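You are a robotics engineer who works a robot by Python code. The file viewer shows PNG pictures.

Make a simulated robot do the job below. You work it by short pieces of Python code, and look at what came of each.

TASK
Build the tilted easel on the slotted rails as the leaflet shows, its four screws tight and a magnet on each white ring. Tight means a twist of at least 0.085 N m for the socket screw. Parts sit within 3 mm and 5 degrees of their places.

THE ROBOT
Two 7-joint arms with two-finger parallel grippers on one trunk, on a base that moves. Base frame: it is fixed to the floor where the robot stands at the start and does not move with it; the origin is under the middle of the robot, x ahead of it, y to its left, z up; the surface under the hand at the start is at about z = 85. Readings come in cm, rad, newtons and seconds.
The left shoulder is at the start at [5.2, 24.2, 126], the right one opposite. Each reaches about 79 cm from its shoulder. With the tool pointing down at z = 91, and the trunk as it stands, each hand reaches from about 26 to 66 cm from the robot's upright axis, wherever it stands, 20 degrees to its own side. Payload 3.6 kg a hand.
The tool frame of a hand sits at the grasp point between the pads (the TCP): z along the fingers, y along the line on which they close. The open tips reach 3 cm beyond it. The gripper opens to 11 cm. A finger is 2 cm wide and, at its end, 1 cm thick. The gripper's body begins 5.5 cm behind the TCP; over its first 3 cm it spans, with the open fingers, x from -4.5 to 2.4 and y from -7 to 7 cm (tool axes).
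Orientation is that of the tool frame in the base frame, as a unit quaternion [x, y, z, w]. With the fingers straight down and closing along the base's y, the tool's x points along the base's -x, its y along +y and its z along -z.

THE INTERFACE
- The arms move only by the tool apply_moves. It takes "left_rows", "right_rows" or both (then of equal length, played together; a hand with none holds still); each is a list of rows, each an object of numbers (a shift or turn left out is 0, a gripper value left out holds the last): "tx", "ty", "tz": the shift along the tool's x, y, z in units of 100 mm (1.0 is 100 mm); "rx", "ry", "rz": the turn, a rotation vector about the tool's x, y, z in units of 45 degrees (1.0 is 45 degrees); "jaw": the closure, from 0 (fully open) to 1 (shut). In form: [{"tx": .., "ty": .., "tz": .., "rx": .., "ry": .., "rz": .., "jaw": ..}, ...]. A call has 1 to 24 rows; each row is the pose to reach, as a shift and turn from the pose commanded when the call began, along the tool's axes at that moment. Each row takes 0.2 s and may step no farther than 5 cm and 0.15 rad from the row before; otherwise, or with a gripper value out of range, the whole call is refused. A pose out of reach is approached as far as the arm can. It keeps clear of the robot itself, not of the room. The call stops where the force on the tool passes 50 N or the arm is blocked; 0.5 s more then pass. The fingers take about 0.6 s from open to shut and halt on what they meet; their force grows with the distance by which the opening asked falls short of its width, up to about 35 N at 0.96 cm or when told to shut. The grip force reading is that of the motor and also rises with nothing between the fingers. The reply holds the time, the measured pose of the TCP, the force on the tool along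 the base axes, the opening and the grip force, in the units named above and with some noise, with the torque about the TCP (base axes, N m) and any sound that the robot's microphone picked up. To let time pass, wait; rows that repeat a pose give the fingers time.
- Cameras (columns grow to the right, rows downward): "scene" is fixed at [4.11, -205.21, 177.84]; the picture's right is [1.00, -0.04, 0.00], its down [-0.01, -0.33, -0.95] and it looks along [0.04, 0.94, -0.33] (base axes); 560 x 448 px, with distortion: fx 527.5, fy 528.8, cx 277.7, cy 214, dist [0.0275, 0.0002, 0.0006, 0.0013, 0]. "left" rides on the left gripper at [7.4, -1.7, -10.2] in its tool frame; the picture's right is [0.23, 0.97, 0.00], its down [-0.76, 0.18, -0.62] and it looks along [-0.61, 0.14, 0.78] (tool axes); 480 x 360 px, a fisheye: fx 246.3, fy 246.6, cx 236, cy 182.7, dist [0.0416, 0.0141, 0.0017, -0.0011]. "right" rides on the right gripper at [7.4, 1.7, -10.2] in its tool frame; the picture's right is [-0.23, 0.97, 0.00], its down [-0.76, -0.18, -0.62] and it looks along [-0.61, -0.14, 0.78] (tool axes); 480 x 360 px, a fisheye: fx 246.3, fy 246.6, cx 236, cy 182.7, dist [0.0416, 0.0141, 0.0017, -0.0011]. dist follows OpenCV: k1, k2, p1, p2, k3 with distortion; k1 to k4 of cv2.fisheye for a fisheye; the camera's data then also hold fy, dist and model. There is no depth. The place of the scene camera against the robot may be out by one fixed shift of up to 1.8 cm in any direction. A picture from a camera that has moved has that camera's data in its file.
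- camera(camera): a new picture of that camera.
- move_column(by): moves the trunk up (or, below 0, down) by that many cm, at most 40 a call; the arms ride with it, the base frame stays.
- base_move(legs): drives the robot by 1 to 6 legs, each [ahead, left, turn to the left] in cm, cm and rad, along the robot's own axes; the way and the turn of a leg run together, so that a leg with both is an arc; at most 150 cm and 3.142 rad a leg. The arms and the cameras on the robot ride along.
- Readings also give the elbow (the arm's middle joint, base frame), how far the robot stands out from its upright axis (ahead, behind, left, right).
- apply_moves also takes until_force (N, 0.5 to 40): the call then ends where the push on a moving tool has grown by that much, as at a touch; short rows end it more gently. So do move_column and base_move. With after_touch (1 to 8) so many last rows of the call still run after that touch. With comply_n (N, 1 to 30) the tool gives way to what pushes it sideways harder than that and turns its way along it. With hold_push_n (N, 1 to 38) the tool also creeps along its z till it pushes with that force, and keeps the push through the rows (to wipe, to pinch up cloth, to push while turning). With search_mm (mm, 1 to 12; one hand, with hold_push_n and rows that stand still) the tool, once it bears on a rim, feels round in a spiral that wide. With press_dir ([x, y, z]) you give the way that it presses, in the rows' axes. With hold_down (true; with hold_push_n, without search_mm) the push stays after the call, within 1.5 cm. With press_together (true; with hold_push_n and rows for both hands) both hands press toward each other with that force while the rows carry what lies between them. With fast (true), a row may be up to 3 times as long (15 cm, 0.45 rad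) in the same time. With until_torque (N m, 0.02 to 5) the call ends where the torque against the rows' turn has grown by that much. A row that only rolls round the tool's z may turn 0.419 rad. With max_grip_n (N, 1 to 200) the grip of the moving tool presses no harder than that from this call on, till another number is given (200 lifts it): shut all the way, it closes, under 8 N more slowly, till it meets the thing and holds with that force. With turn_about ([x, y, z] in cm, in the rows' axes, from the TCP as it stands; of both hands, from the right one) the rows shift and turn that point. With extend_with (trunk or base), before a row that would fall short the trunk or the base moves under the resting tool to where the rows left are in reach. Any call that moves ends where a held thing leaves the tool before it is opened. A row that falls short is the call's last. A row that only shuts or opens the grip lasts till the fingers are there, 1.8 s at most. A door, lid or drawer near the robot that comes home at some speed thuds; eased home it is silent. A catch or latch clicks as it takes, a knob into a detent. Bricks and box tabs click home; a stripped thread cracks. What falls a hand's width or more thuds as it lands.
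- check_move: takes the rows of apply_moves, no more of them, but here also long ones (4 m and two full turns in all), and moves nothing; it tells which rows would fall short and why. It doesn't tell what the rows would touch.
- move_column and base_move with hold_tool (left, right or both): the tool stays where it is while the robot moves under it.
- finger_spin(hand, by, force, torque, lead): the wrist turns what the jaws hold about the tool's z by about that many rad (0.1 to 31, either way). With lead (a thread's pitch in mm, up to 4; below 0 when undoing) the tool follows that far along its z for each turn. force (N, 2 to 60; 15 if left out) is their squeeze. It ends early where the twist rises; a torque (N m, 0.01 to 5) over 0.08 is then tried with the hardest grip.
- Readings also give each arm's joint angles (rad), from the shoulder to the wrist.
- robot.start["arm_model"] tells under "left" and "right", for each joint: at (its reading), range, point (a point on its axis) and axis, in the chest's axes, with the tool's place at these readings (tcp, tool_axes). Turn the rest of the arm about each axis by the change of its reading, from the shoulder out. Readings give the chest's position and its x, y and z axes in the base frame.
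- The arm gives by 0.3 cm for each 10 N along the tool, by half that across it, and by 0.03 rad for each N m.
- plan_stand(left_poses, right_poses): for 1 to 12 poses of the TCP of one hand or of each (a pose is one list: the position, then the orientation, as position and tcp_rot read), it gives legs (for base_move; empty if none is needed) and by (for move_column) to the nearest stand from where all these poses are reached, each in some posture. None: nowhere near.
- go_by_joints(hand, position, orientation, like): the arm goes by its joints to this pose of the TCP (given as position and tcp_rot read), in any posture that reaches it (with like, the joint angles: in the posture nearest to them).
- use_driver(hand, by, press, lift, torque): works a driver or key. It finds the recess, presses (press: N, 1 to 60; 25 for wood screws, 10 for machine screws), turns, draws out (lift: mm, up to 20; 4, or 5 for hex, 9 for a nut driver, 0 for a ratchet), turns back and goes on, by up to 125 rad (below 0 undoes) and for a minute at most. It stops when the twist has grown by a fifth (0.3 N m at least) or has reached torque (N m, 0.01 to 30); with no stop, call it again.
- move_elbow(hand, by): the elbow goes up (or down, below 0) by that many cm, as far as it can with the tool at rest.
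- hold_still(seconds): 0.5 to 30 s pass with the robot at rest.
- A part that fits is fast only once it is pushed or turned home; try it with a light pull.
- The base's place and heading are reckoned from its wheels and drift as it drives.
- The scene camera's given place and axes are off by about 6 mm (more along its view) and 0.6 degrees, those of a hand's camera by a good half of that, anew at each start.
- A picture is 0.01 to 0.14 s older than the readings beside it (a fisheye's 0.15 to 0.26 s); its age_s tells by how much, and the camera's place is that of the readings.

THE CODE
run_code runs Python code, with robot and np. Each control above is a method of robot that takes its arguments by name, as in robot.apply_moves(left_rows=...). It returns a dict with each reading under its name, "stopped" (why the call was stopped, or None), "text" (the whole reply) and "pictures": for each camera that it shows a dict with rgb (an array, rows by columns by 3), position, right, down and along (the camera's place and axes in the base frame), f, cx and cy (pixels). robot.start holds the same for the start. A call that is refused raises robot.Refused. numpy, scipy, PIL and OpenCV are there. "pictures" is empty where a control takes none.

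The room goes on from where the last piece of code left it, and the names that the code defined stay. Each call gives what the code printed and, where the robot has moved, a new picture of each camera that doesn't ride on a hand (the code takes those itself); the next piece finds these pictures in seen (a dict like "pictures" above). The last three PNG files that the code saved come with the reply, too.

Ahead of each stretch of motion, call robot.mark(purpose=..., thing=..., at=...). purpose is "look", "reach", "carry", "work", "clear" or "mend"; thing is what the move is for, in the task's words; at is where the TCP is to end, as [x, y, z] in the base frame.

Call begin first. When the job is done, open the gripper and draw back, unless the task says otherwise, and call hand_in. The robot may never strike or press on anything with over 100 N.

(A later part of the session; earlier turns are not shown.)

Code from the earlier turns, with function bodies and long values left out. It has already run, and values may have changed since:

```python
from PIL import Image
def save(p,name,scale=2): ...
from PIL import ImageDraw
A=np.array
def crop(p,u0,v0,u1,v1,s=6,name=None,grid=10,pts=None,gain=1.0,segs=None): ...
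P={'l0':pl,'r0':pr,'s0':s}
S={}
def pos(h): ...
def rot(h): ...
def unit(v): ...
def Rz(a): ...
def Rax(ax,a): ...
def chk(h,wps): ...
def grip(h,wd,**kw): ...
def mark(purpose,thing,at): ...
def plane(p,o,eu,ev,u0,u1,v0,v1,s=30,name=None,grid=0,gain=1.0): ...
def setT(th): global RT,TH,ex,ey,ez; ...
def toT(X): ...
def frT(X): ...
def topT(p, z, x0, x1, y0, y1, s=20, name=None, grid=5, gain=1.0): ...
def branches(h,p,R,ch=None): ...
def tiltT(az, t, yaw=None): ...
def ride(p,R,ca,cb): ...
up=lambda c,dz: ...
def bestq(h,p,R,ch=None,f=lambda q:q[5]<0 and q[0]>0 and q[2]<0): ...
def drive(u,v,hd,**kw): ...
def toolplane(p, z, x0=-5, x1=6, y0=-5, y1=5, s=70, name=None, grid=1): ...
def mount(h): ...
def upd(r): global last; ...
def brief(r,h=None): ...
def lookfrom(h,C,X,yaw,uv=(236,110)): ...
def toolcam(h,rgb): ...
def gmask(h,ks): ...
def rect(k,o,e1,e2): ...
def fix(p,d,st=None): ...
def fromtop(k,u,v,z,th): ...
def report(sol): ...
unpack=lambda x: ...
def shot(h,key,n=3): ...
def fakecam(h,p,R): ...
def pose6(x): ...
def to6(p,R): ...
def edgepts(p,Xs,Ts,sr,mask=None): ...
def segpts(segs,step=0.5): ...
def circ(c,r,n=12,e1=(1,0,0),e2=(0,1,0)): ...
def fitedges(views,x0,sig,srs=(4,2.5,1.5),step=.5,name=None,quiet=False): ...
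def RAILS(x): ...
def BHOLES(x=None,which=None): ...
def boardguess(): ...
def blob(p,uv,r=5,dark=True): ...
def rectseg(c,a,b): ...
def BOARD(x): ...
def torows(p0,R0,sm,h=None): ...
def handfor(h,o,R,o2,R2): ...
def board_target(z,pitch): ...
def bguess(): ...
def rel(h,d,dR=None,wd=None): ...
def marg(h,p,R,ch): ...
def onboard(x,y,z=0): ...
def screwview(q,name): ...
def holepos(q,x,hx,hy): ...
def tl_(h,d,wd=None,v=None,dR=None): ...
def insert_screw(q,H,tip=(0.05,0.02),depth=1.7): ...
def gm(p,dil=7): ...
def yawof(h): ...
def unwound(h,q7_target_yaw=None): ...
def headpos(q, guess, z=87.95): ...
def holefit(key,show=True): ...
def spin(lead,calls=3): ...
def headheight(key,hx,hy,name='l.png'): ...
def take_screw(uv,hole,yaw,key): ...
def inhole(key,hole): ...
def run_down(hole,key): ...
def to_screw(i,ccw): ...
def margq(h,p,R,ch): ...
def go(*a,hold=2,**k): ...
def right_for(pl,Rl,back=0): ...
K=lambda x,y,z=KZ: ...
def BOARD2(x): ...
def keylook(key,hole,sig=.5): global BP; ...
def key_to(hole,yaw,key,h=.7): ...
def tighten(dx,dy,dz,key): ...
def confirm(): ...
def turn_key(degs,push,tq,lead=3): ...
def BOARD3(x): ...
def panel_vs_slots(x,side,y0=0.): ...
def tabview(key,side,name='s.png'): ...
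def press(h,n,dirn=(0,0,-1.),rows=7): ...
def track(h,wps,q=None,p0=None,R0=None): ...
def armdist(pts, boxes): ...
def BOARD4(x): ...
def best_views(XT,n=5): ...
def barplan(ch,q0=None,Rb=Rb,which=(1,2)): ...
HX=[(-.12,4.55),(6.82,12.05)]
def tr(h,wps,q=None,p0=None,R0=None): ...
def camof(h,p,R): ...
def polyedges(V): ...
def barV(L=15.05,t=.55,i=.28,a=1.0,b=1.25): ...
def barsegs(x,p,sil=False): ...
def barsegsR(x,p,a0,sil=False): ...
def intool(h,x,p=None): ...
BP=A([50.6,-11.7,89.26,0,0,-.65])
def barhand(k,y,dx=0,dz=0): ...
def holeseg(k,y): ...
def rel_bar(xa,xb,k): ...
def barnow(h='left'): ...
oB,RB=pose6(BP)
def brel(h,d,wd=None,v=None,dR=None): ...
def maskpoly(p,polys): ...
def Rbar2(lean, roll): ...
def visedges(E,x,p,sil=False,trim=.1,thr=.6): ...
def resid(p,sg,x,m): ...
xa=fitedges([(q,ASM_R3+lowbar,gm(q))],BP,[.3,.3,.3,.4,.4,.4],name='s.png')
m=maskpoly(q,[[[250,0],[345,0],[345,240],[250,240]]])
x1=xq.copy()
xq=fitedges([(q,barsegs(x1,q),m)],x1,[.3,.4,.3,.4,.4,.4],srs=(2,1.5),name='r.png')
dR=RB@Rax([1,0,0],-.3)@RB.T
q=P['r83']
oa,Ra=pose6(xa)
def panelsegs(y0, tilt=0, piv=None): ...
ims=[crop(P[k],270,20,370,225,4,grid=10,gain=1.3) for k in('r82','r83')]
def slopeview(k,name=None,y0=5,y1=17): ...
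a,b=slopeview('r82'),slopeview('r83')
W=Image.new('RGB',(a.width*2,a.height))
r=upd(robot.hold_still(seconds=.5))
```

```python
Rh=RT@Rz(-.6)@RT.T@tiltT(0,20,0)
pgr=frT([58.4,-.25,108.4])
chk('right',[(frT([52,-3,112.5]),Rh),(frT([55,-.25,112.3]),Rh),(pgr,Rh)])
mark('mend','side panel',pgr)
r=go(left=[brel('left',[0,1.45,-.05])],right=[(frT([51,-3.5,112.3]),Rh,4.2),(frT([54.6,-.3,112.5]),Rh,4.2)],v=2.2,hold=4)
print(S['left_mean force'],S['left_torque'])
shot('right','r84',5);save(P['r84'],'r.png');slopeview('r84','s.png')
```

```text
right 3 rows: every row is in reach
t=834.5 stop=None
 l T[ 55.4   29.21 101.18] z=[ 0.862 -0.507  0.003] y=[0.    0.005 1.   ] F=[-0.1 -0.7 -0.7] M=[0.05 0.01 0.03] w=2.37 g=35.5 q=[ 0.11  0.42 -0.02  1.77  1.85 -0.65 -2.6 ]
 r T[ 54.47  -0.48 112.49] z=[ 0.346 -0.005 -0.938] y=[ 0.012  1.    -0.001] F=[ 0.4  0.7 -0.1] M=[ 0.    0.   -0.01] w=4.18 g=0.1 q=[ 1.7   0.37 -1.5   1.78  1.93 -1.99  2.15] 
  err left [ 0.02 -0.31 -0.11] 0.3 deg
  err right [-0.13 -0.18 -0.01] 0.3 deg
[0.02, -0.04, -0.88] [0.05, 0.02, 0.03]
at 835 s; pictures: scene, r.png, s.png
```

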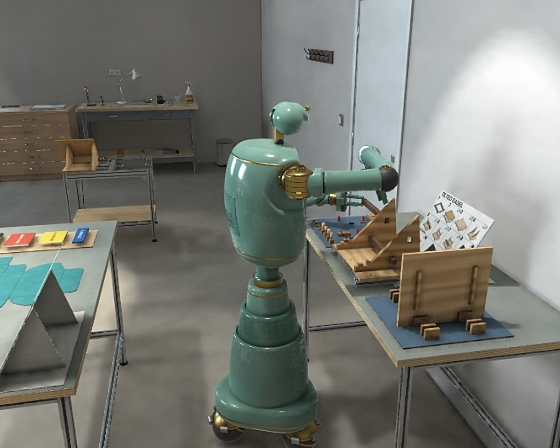

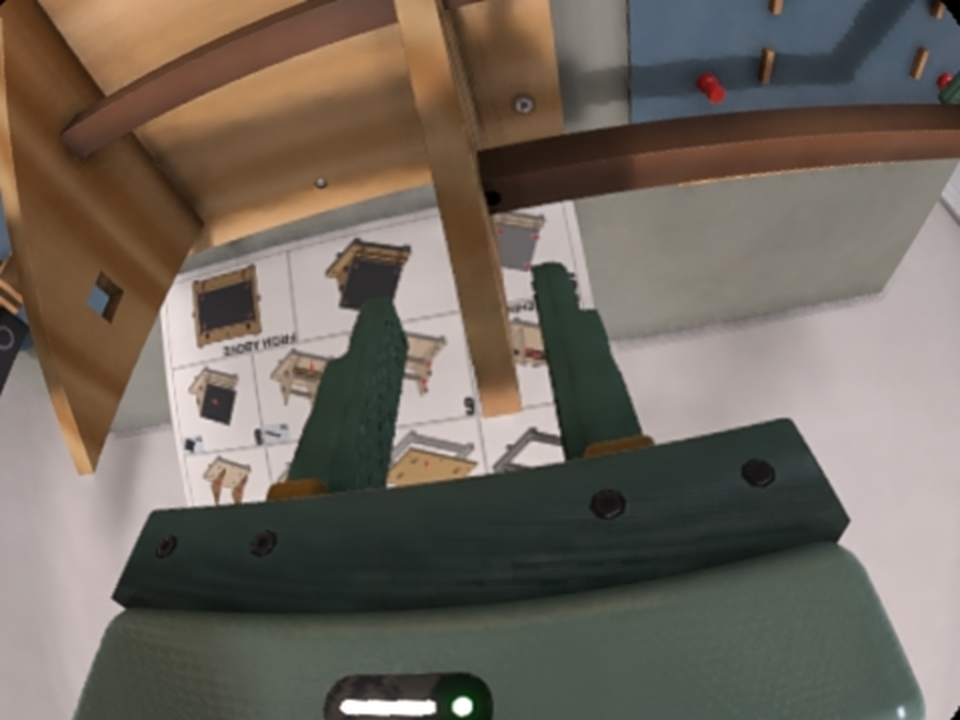

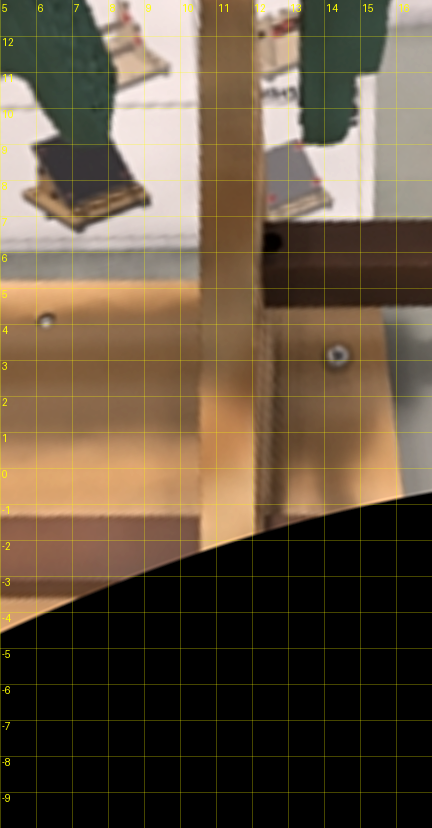

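```python
p=P['r84'];c=oa+Ra@A([7.5,11.3,19.1]);ct=p['tR'].T@(c-p['tp']);print(np.round(ct,2))
tg=pos('right')+frT([3.9,0,-4.1]);tg+=rot('right')[:,1]*(ct[1]+.1-(rot('right').T@(tg-pos('right')))[1])
mark('mend','side panel',tg)
r=go(right=[(tg,Rh,3.0)],v=1.6,hold=1)
shot('right','r85',3);p=P['r85']
toolplane(p,0,-5,6,-4,4,70,'s.png',.5)
r=grip('right',0)
r=upd(robot.hold_still(seconds=.5));print(S['right_mean force'],S['right_torque'],S['left_mean force'],S['left_torque'])
shot('right','r86',3);save(P['r86'],'r.png')
```

```text
[-2.22  0.05  5.33]
t=835.9 stop=None
 r T[ 58.44  -0.27 108.34] z=[ 0.342 -0.007 -0.94 ] y=[ 0.011  1.    -0.003] F=[ 0.3 -1.4  0.1] M=[ 0.03 -0.02  0.01] w=2.99 g=0.0 q=[ 1.57  0.34 -1.47  1.62  1.77 -1.92  1.99] 
  err right [ 0.07  0.11 -0.06] 0.2 deg
t=836.5 stop=None
 r T[ 58.3   -0.31 108.27] z=[ 0.341 -0.006 -0.94 ] y=[ 0.011  1.    -0.002] F=[0.1 0.4 0. ] M=[0.02 0.02 0.  ] w=1.49 g=34.6 q=[ 1.57  0.34 -1.47  1.62  1.77 -1.92  2.  ] 
[0.32, 0.51, -0.29] [0.06, 0.0, -0.02] [0.06, -0.2, -0.93] [0.1, 0.02, -0.02]
at 837 s; pictures: scene, s.png, r.png
```

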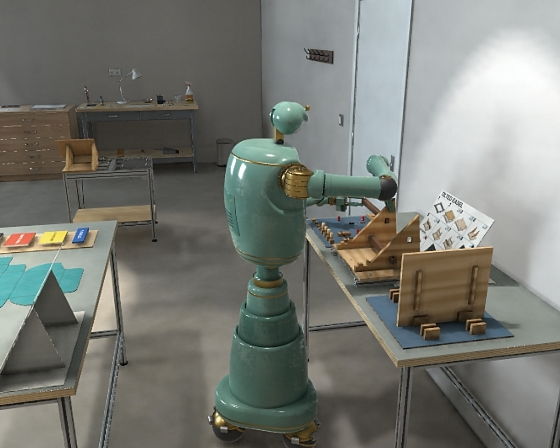

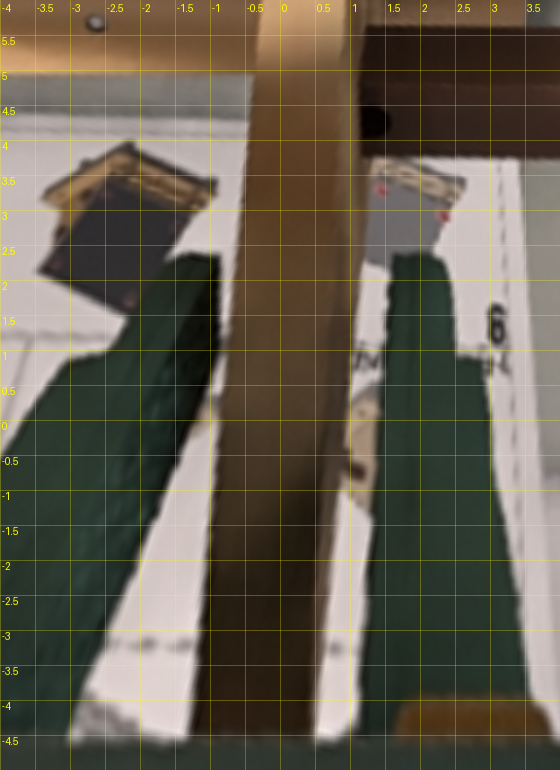

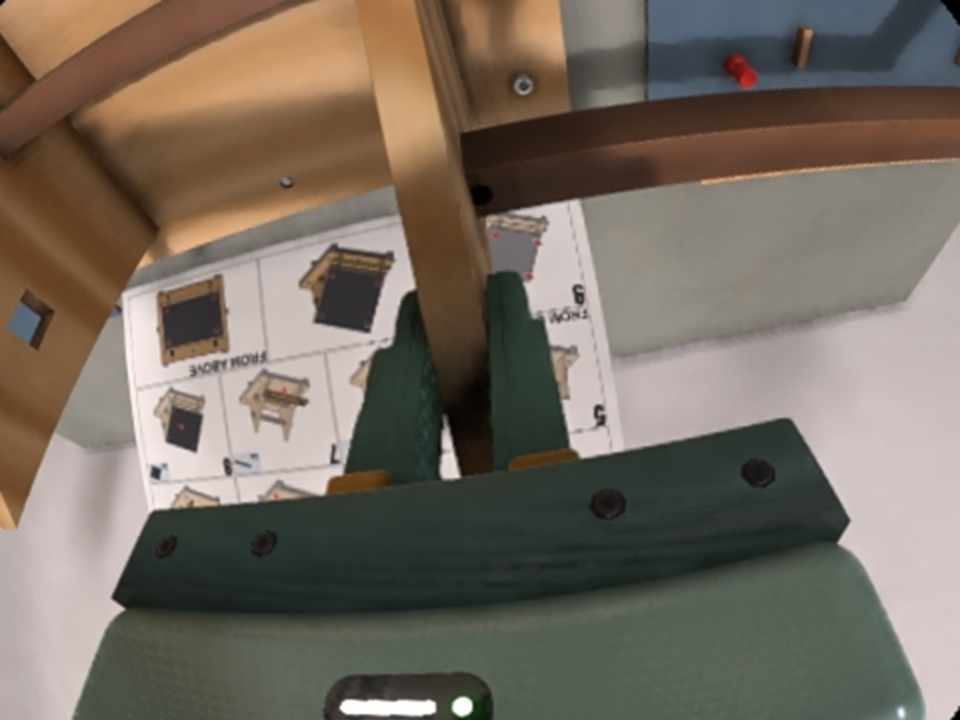

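```python
r=press('right',8)
mark('carry','cross bar',barhand(1,0)[0])
r=go(left=[brel('left',[-.05,-20.3,0])],v=1.0,until_force=5,ease=False,hold=3)
print(S['left_mean force'],S['left_torque'],S['right_mean force'],toT(A(S['left_elbow'])))
shot('right','r87',5);save(P['r87'],'r.png')
```

```text
t=838.6 stop=None
 r T[ 58.3   -0.27 108.27] z=[ 0.341 -0.007 -0.94 ] y=[ 0.011  1.    -0.004] F=[-1.5 -1.2  8.2] M=[-0.03  0.1   0.01] w=1.49 g=35.3 q=[ 1.57  0.34 -1.47  1.62  1.77 -1.92  1.99] 
moved [ 0.009  0.047 -0.007] [-0.54, -0.46, 7.4]
t=847.6 stop=None
 l T[ 54.96   8.89 101.16] z=[ 0.858 -0.513  0.006] y=[-0.003  0.007  1.   ] F=[ 0.2 -0.2 -1.9] M=[0.26 0.03 0.01] w=2.37 g=35.3 q=[ 0.09 -0.02 -0.28  1.87  1.04 -0.54 -2.3 ] 
  err left [-0.1  -0.01 -0.05] 0.5 deg
[0.32, 0.02, -2.0] [0.25, 0.07, 0.01] [-1.07, -0.62, 7.25] [10.73  23.411 95.37 ]
at 848 s; pictures: scene, r.png
```

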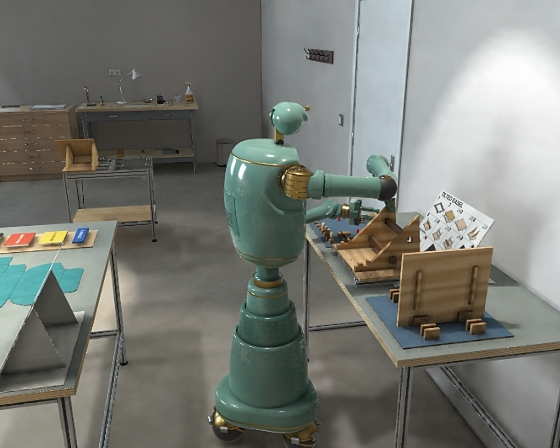

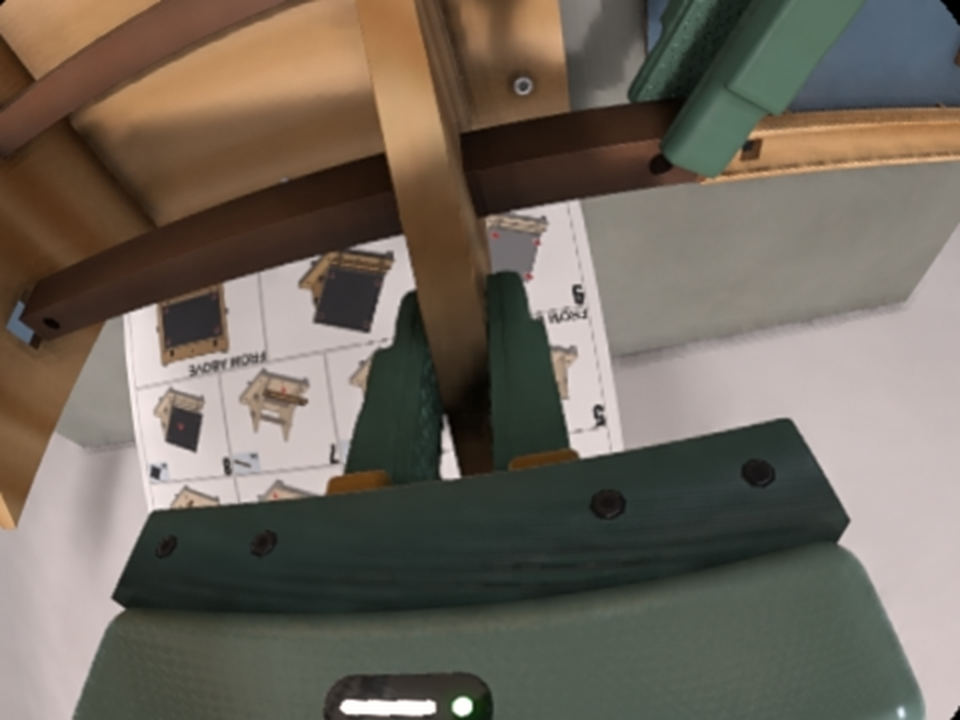

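```python
q0,q=P['r86'],P['r87']
ASM_R4=holeseg(1,-10.75)+[([7,18,0],[9.5,18,0]),([15,-7,0],[15,8,0]),([6,-10.75,0],[11.5,-10.75,0])]+circ([12.5,0,0],.43,8)+circ([10,15.5,.6],.5,8)+[([HX[0][0]+1,-10,HX[0][1]+1.17],[HX[0][0]+1,3,HX[0][1]+1.17]),([HX[0][0]-1,-10,HX[0][1]+1.17],[HX[0][0]-1,-3,HX[0][1]+1.17])]
q['position'],q['right'],q['down'],q['along']=q0['position'],q0['right'],q0['down'],q0['along']
xa=fitedges([(q0,ASM_R4,gm(q0))],BP,[.2,.2,.2,.3,.3,.3],name='s.png')
oa,Ra=pose6(xa);x0=to6(oa+Ra@A([HX[1][0],5.3,HX[1][1]]),Ra)
m=maskpoly(q,[[[186,60],[236,60],[245,130],[198,130]]])
xq=fitedges([(q,barsegs(x0,q),m)],x0,[.07,.5,.07,.5,.4,.5],name='r.png')
d=rel_bar(xa,xq,1)
W=Image.new('RGB',(1200,720));W.paste(crop(q0,0,130,50,190,12,gain=1.6),(0,0));W.paste(crop(q,0,130,50,190,12,gain=1.6),(600,0));W.save('l.png')
```

```text
fit [ 50.58 -11.79  89.2   -0.1    0.19  -0.53] sd [0.03 0.05 0.05 0.24 0.16 0.16] n 112 med 0.17
fit [ 57.53  -6.67 101.26  -0.14   0.55  -1.32] sd [0.03 0.11 0.04 0.26 0.3  0.19] n 169 med 0.19
tip (dx,y,dz) [-0.16 -9.94  0.05] tail [ 0.25 20.26  0.03] roll 0.4
at 848 s; pictures: s.png, r.png, l.png
```

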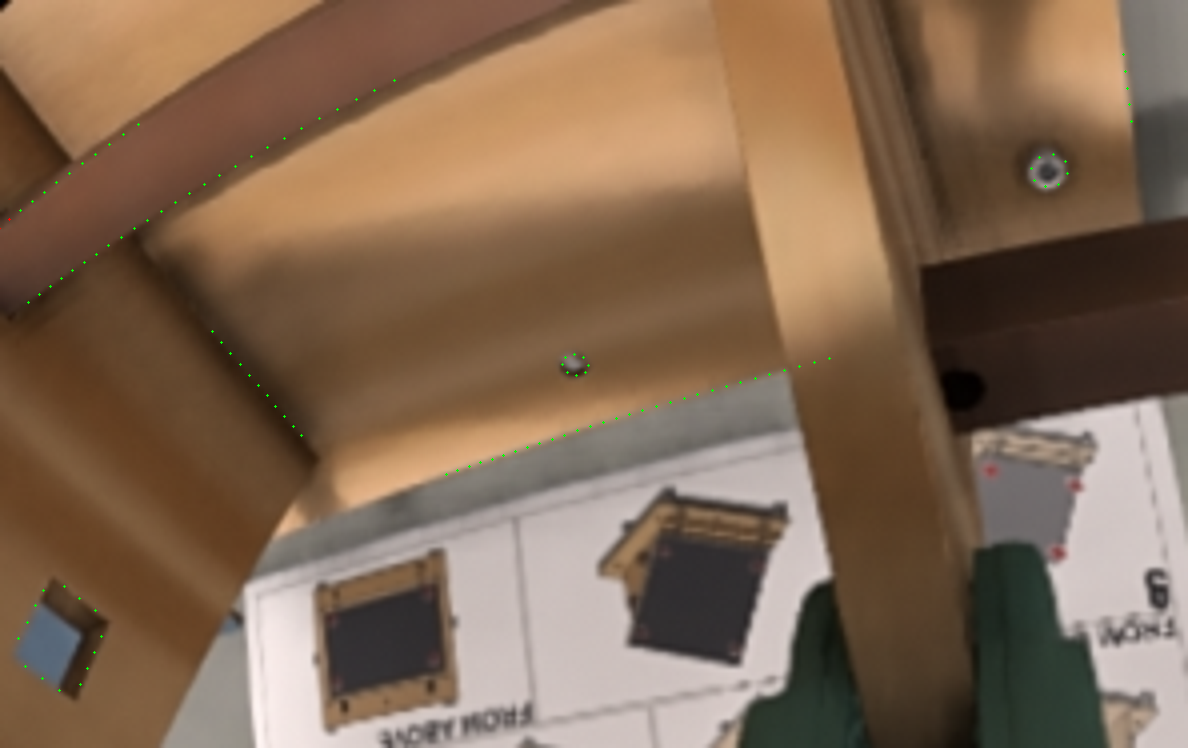

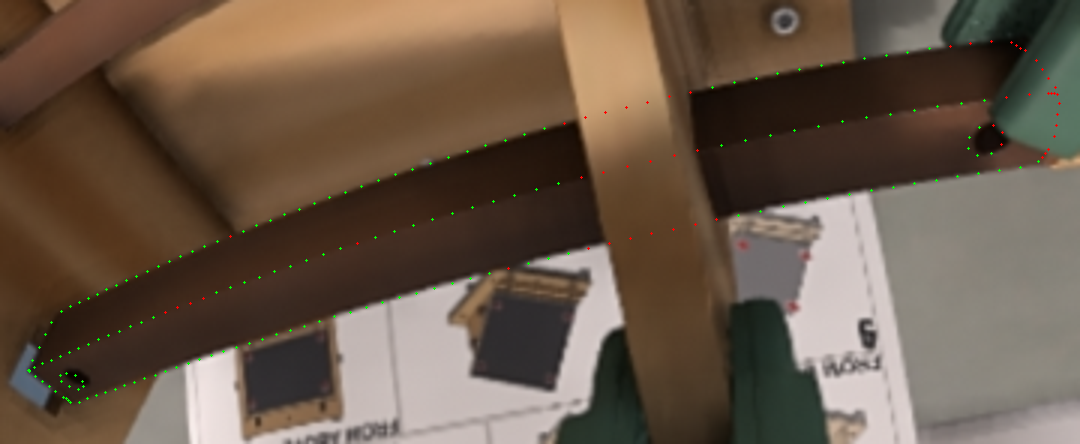

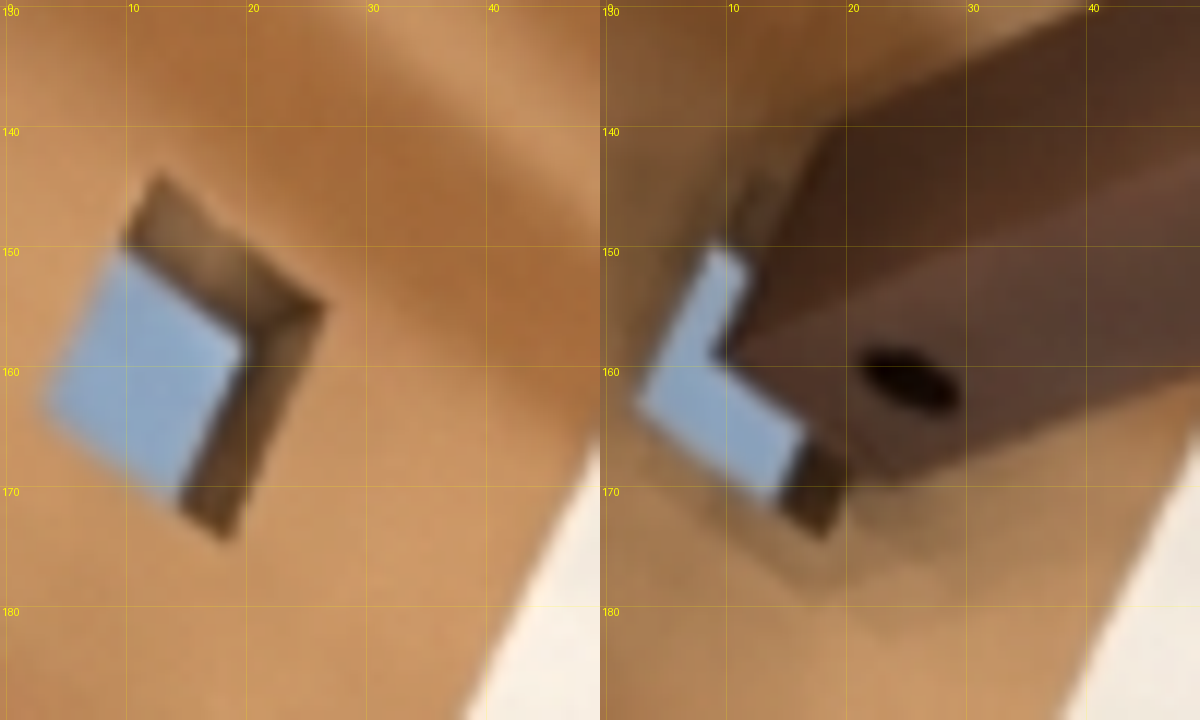

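```python
def about(h,c,dR,d=(0,0,0),wd=None): return (c+dR@(pos(h)-c)+RB@A(d,float),dR@rot(h),wd)
ch_=oB+RB@A([HX[1][0],11.5,HX[1][1]])
r=go(left=[about('left',ch_,Rz(.45),(0,-.3,-.02))+(.2,),about('left',ch_,Rz(.45),(0,-2.0,-.02))],v=.35,until_force=2.5,ease=False,hold=3)
print(S.get('left_mean force'),S['left_torque'])
shot('right','r88',4)
W=Image.new('RGB',(1200,900));W.paste(crop(P['r87'],0,120,100,270,6,gain=1.4),(0,0));W.paste(crop(P['r88'],0,120,100,270,6,gain=1.4),(600,0));W.save('l.png')
```

```text
t=849.0 stop=stopped in row 5 (left hand): the force on the tool changed by as much as was asked; the commanded pose now lies on the row's line, as far along as the tool got
 l T[ 55.02   8.48 101.27] z=[ 0.863 -0.505  0.004] y=[-0.001  0.008  1.   ] F=[ 0.3  0.4 -2.3] M=[ 0.28  0.02 -0.02] w=2.37 g=35.3 q=[ 0.08 -0.05 -0.28  1.87  1.   -0.54 -2.28] stopped in row 5 (left hand): the force on the tool changed by as much as was asked; the commanded pose now lies on the row's line, as far along as the tool got
  err left [0.15 1.61 0.12] 0.2 deg
[0.32, 0.02, -2.0] [0.27, 0.07, -0.02]
at 849 s; pictures: scene, l.png
```

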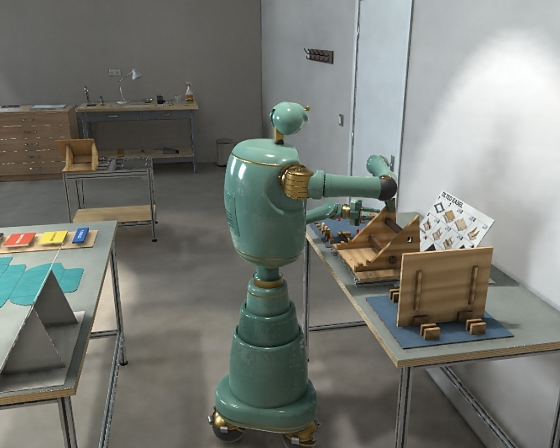

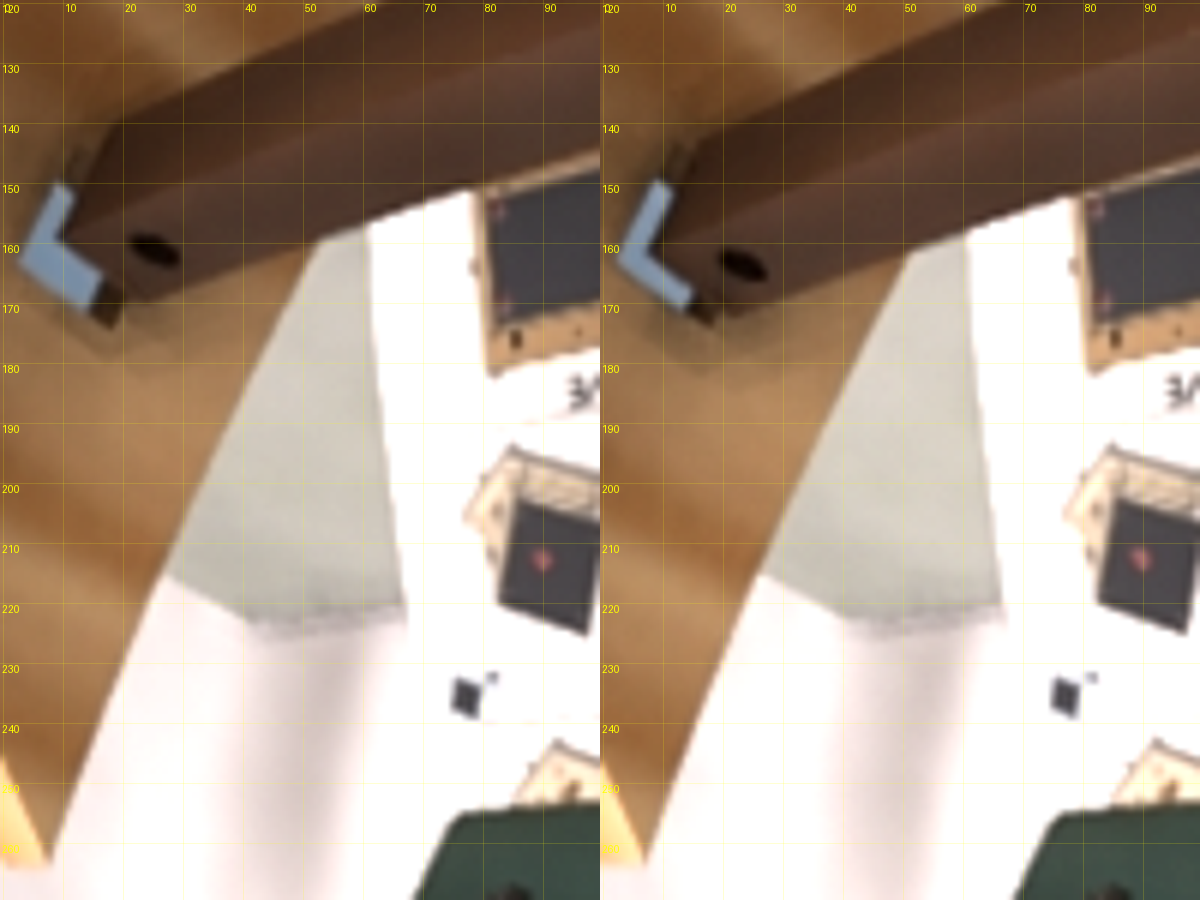

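```python
r=go(left=[brel('left',[0,-1.9,-.03])],v=.35,until_force=4,ease=False,hold=3)
print(S.get('left_mean force'),S['left_torque'])
shot('right','r89',4)
W=Image.new('RGB',(1200,900));W.paste(crop(P['r88'],0,120,100,270,6,gain=1.4),(0,0));W.paste(crop(P['r89'],0,120,100,270,6,gain=1.4),(600,0));W.save('l.png')
```

```text
t=851.0 stop=None
 l T[ 54.89   6.49 101.19] z=[ 0.865 -0.502  0.007] y=[-0.002  0.011  1.   ] F=[ 2.3  0.7 -1.6] M=[0.16 0.02 0.09] w=2.37 g=34.6 q=[ 0.08 -0.06 -0.33  1.85  0.92 -0.49 -2.24] 
  err left [-0.11 -0.09 -0.05] 0.3 deg
[2.13, 1.67, -0.95] [0.15, 0.05, 0.09]
at 851 s; pictures: scene, l.png
```

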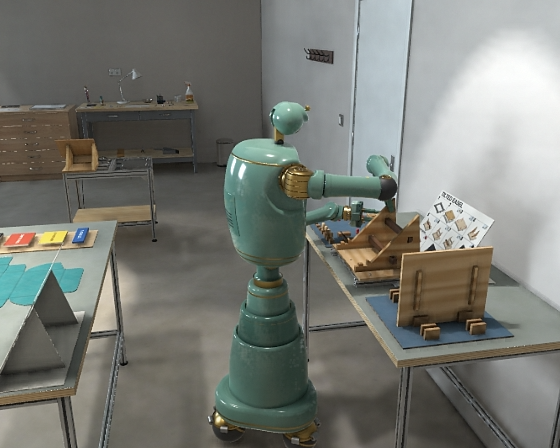

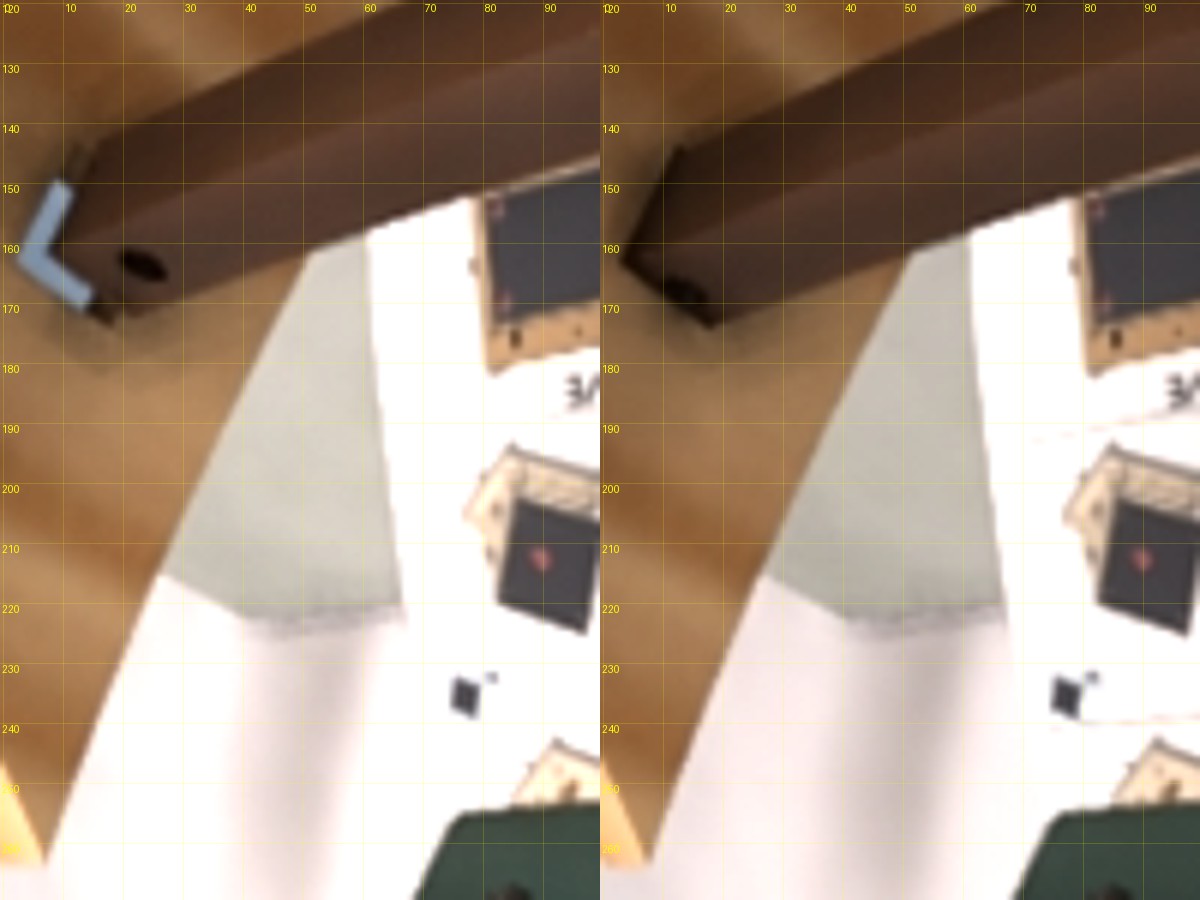

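```python
def bartop(k,key,y0,y1,s=110,xa_=None):
    o,R=pose6(xa if xa_ is None else xa_);p=P[key];return plane(p,o+R@A([HX[k][0],0,HX[k][1]+1.18]),R[:,1],R[:,0],y0,y1,-1.8,1.8,s,None,.5,2.0)
def samepose(key,ref):
    for f in('position','right','down','along'): P[key][f]=P[ref][f]
samepose('r89','r86')
a=bartop(1,'r89',9.5,18.5)
r=go(left=[brel('left',[.05,-2.2,0])],v=.35,until_force=4,ease=False,hold=3)
print(S.get('left_mean force'),S['left_torque'])
shot('right','r90',4);samepose('r90','r86')
b=bartop(1,'r90',9.5,18.5)
W=Image.new('RGB',(a.width,a.height*2));W.paste(a,(0,0));W.paste(b,(0,a.height));W.save('s.png')
save(P['r90'],'r.png')
```

```text
t=853.2 stop=None
 l T[ 54.93   4.28 101.23] z=[ 0.863 -0.505  0.006] y=[0.    0.012 1.   ] F=[ 0.1  0.2 -1.4] M=[ 0.14  0.04 -0.01] w=2.37 g=35.1 q=[ 0.1  -0.07 -0.39  1.83  0.8  -0.45 -2.16] 
  err left [ 0.02 -0.01  0.05] 0.2 deg
[0.09, 0.09, -0.98] [0.13, 0.06, -0.01]
at 853 s; pictures: scene, s.png, r.png
```

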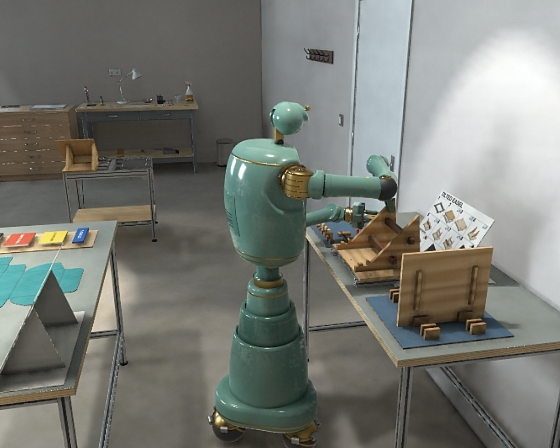

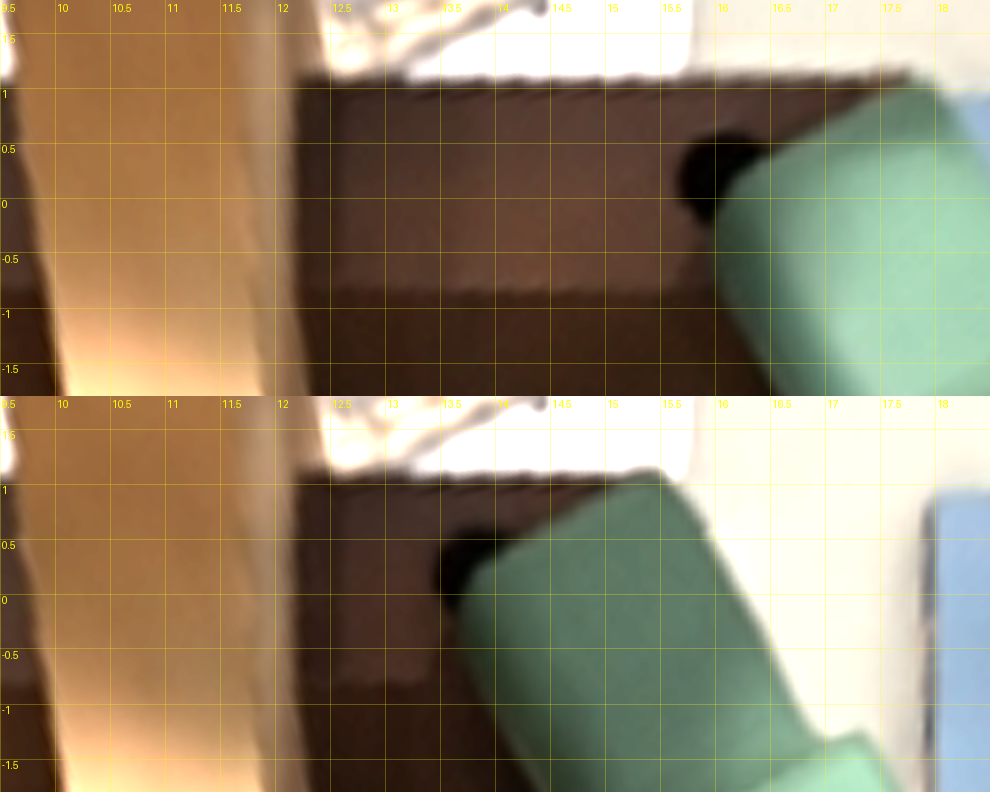

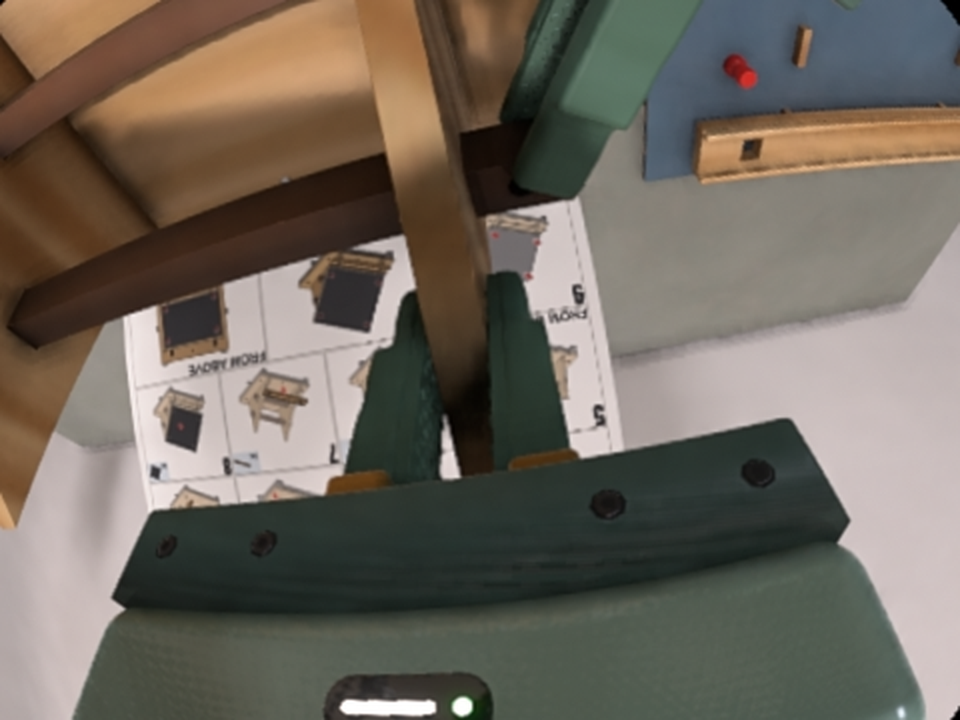

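```python
r=go(left=[brel('left',[0,-.74,0])],v=.25,until_force=4,ease=False,hold=3)
print(S.get('left_mean force'),S['left_torque'])
shot('right','r91',4);samepose('r91','r86')
b=bartop(1,'r91',9.5,18.5);b.save('s.png')
W=Image.new('RGB',(1200,900));W.paste(crop(P['r86'],0,120,100,270,6,gain=1.4),(0,0));W.paste(crop(P['r91'],0,120,100,270,6,gain=1.4),(600,0));W.save('l.png')
# pegs, from the left camera's earlier pictures in this stand
crop(P['l74'],50,10,160,160,6,'r.png',gain=1.3)
```

```text
t=854.6 stop=None
 l T[ 54.95   3.58 101.21] z=[ 0.864 -0.503  0.007] y=[-0.002  0.011  1.   ] F=[ 1.5 -0.1  0. ] M=[0.16 0.   0.02] w=2.37 g=34.9 q=[ 0.1  -0.07 -0.42  1.82  0.74 -0.42 -2.11] 
  err left [ 0.03  0.04 -0.02] 0.2 deg
[0.76, 0.13, -0.75] [0.16, 0.03, 0.02]
at 855 s; pictures: scene, s.png, l.png, r.png
```

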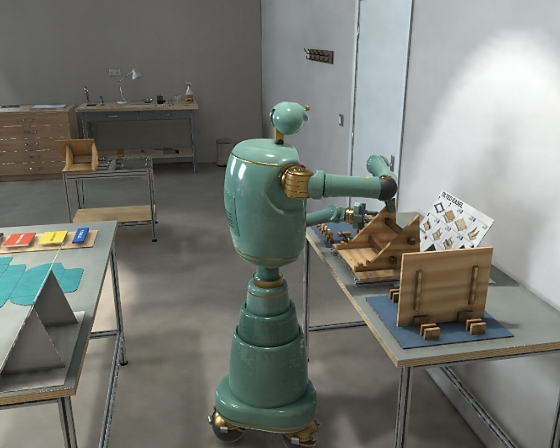

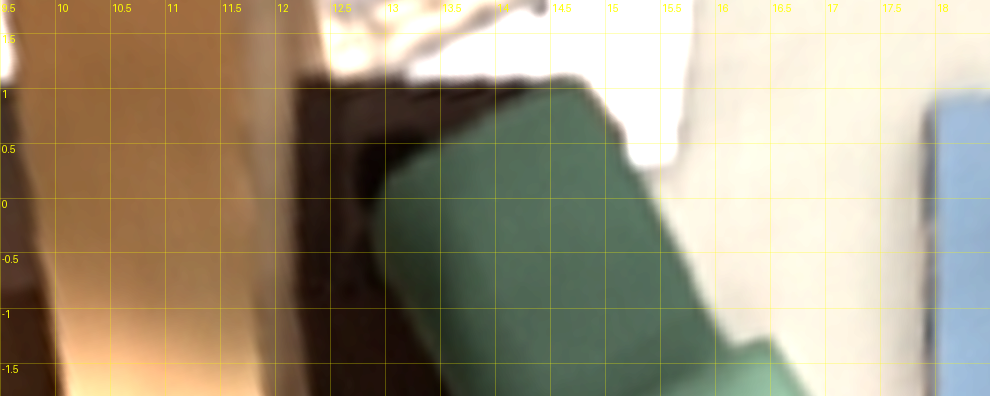

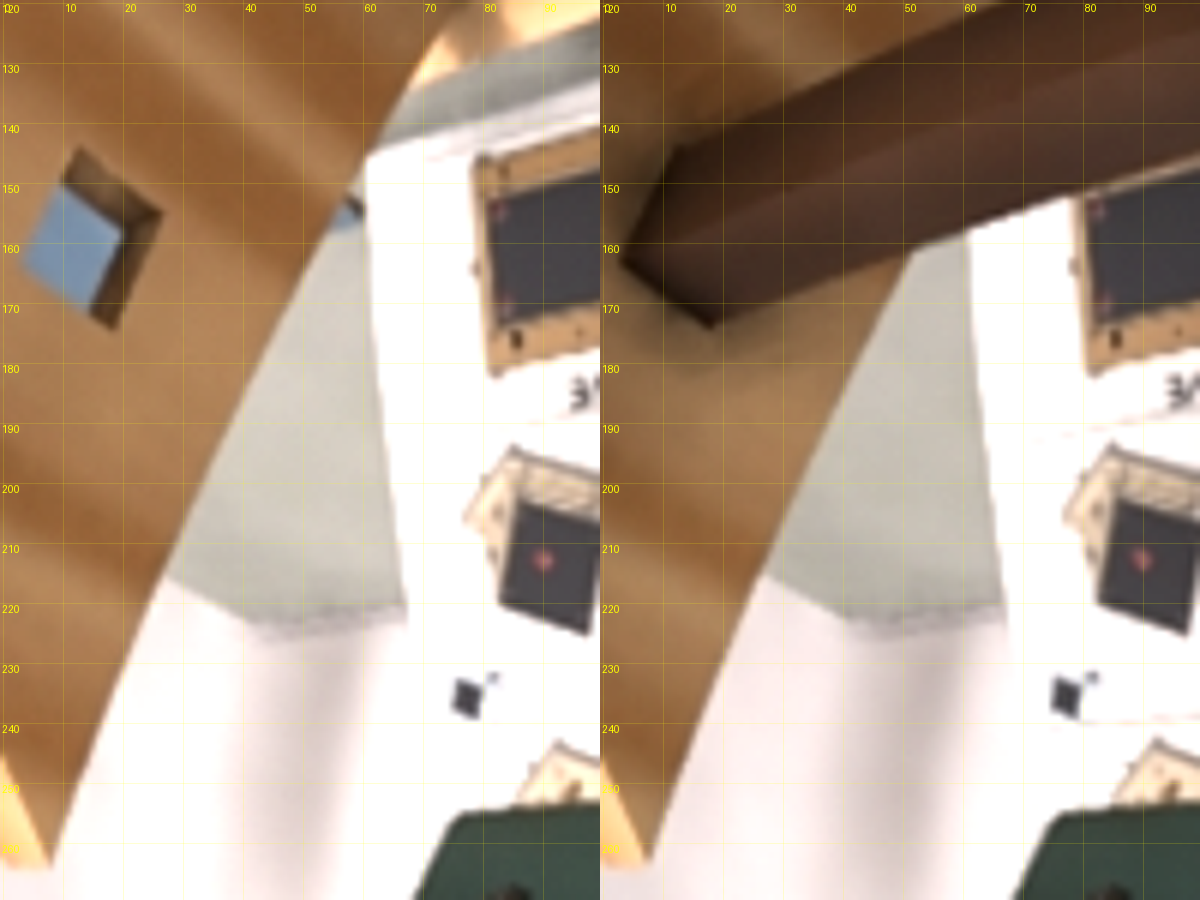

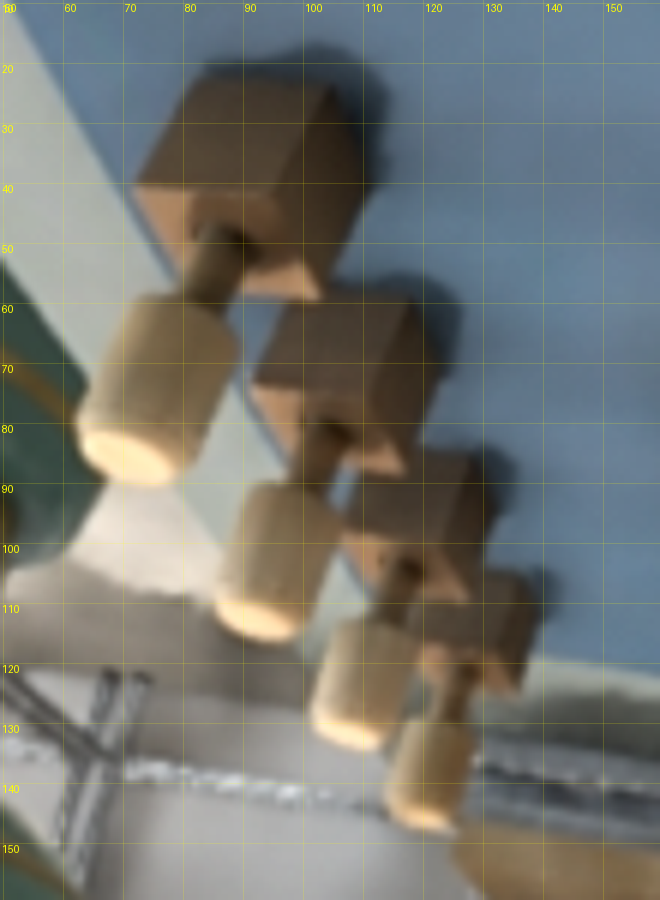

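```python
def cylsegs(c,r,z0,z1,cam,top=True,bottom=True,n=10):
    # upright cylinder in local axes: two outline edges and the visible parts of the rims
    c=A(c,float);d=A(cam[:2])-c[:2];L=np.linalg.norm(d);a0=np.arctan2(d[1],d[0]);da=np.arccos(min(1,r/L));s=[]
    pt=lambda a,z:A([c[0]+r*np.cos(a),c[1]+r*np.sin(a),z])
    for a in(a0-da,a0+da):
        zs=np.linspace(z0+.12,z1-.12,6);s+=[(pt(a,i),pt(a,j)) for i,j in zip(zs[:-1],zs[1:])]
    if bottom:
        an=np.linspace(a0-da*.85,a0+da*.85,n//2+2);s+=[(pt(i,z0),pt(j,z0)) for i,j in zip(an[:-1],an[1:])]
    return s
ims=[]
for k in('l74','l55','l56','l39'):
    p=P[k];C=toT(A(p['position']));d=A([38.7,25.3,0])-C;d[2]=0;d=unit(d);eu=frT([d[1],-d[0],0])
    im=plane(p,frT([38.7,25.3,0]),eu,ez,-2,2,85,93,80,None,.5,1.3);ImageDraw.Draw(im).text((10,20),k+str(C.round(1)),fill=(255,0,0));ims.append(im)
W=Image.new('RGB',(320*4,640))
for i,im in enumerate(ims): W.paste(im,(320*i,0))
W.save('s.png')
ims=[topT(P[k],91.0,35,43,13,33,60,None,1,1.2) for k in('l74','l56')]
W=Image.new('RGB',(1200,960));W.paste(ims[0],(0,0));W.paste(ims[1],(0,480));W.save('l.png')
```

```text
at 855 s; pictures: s.png, l.png
```

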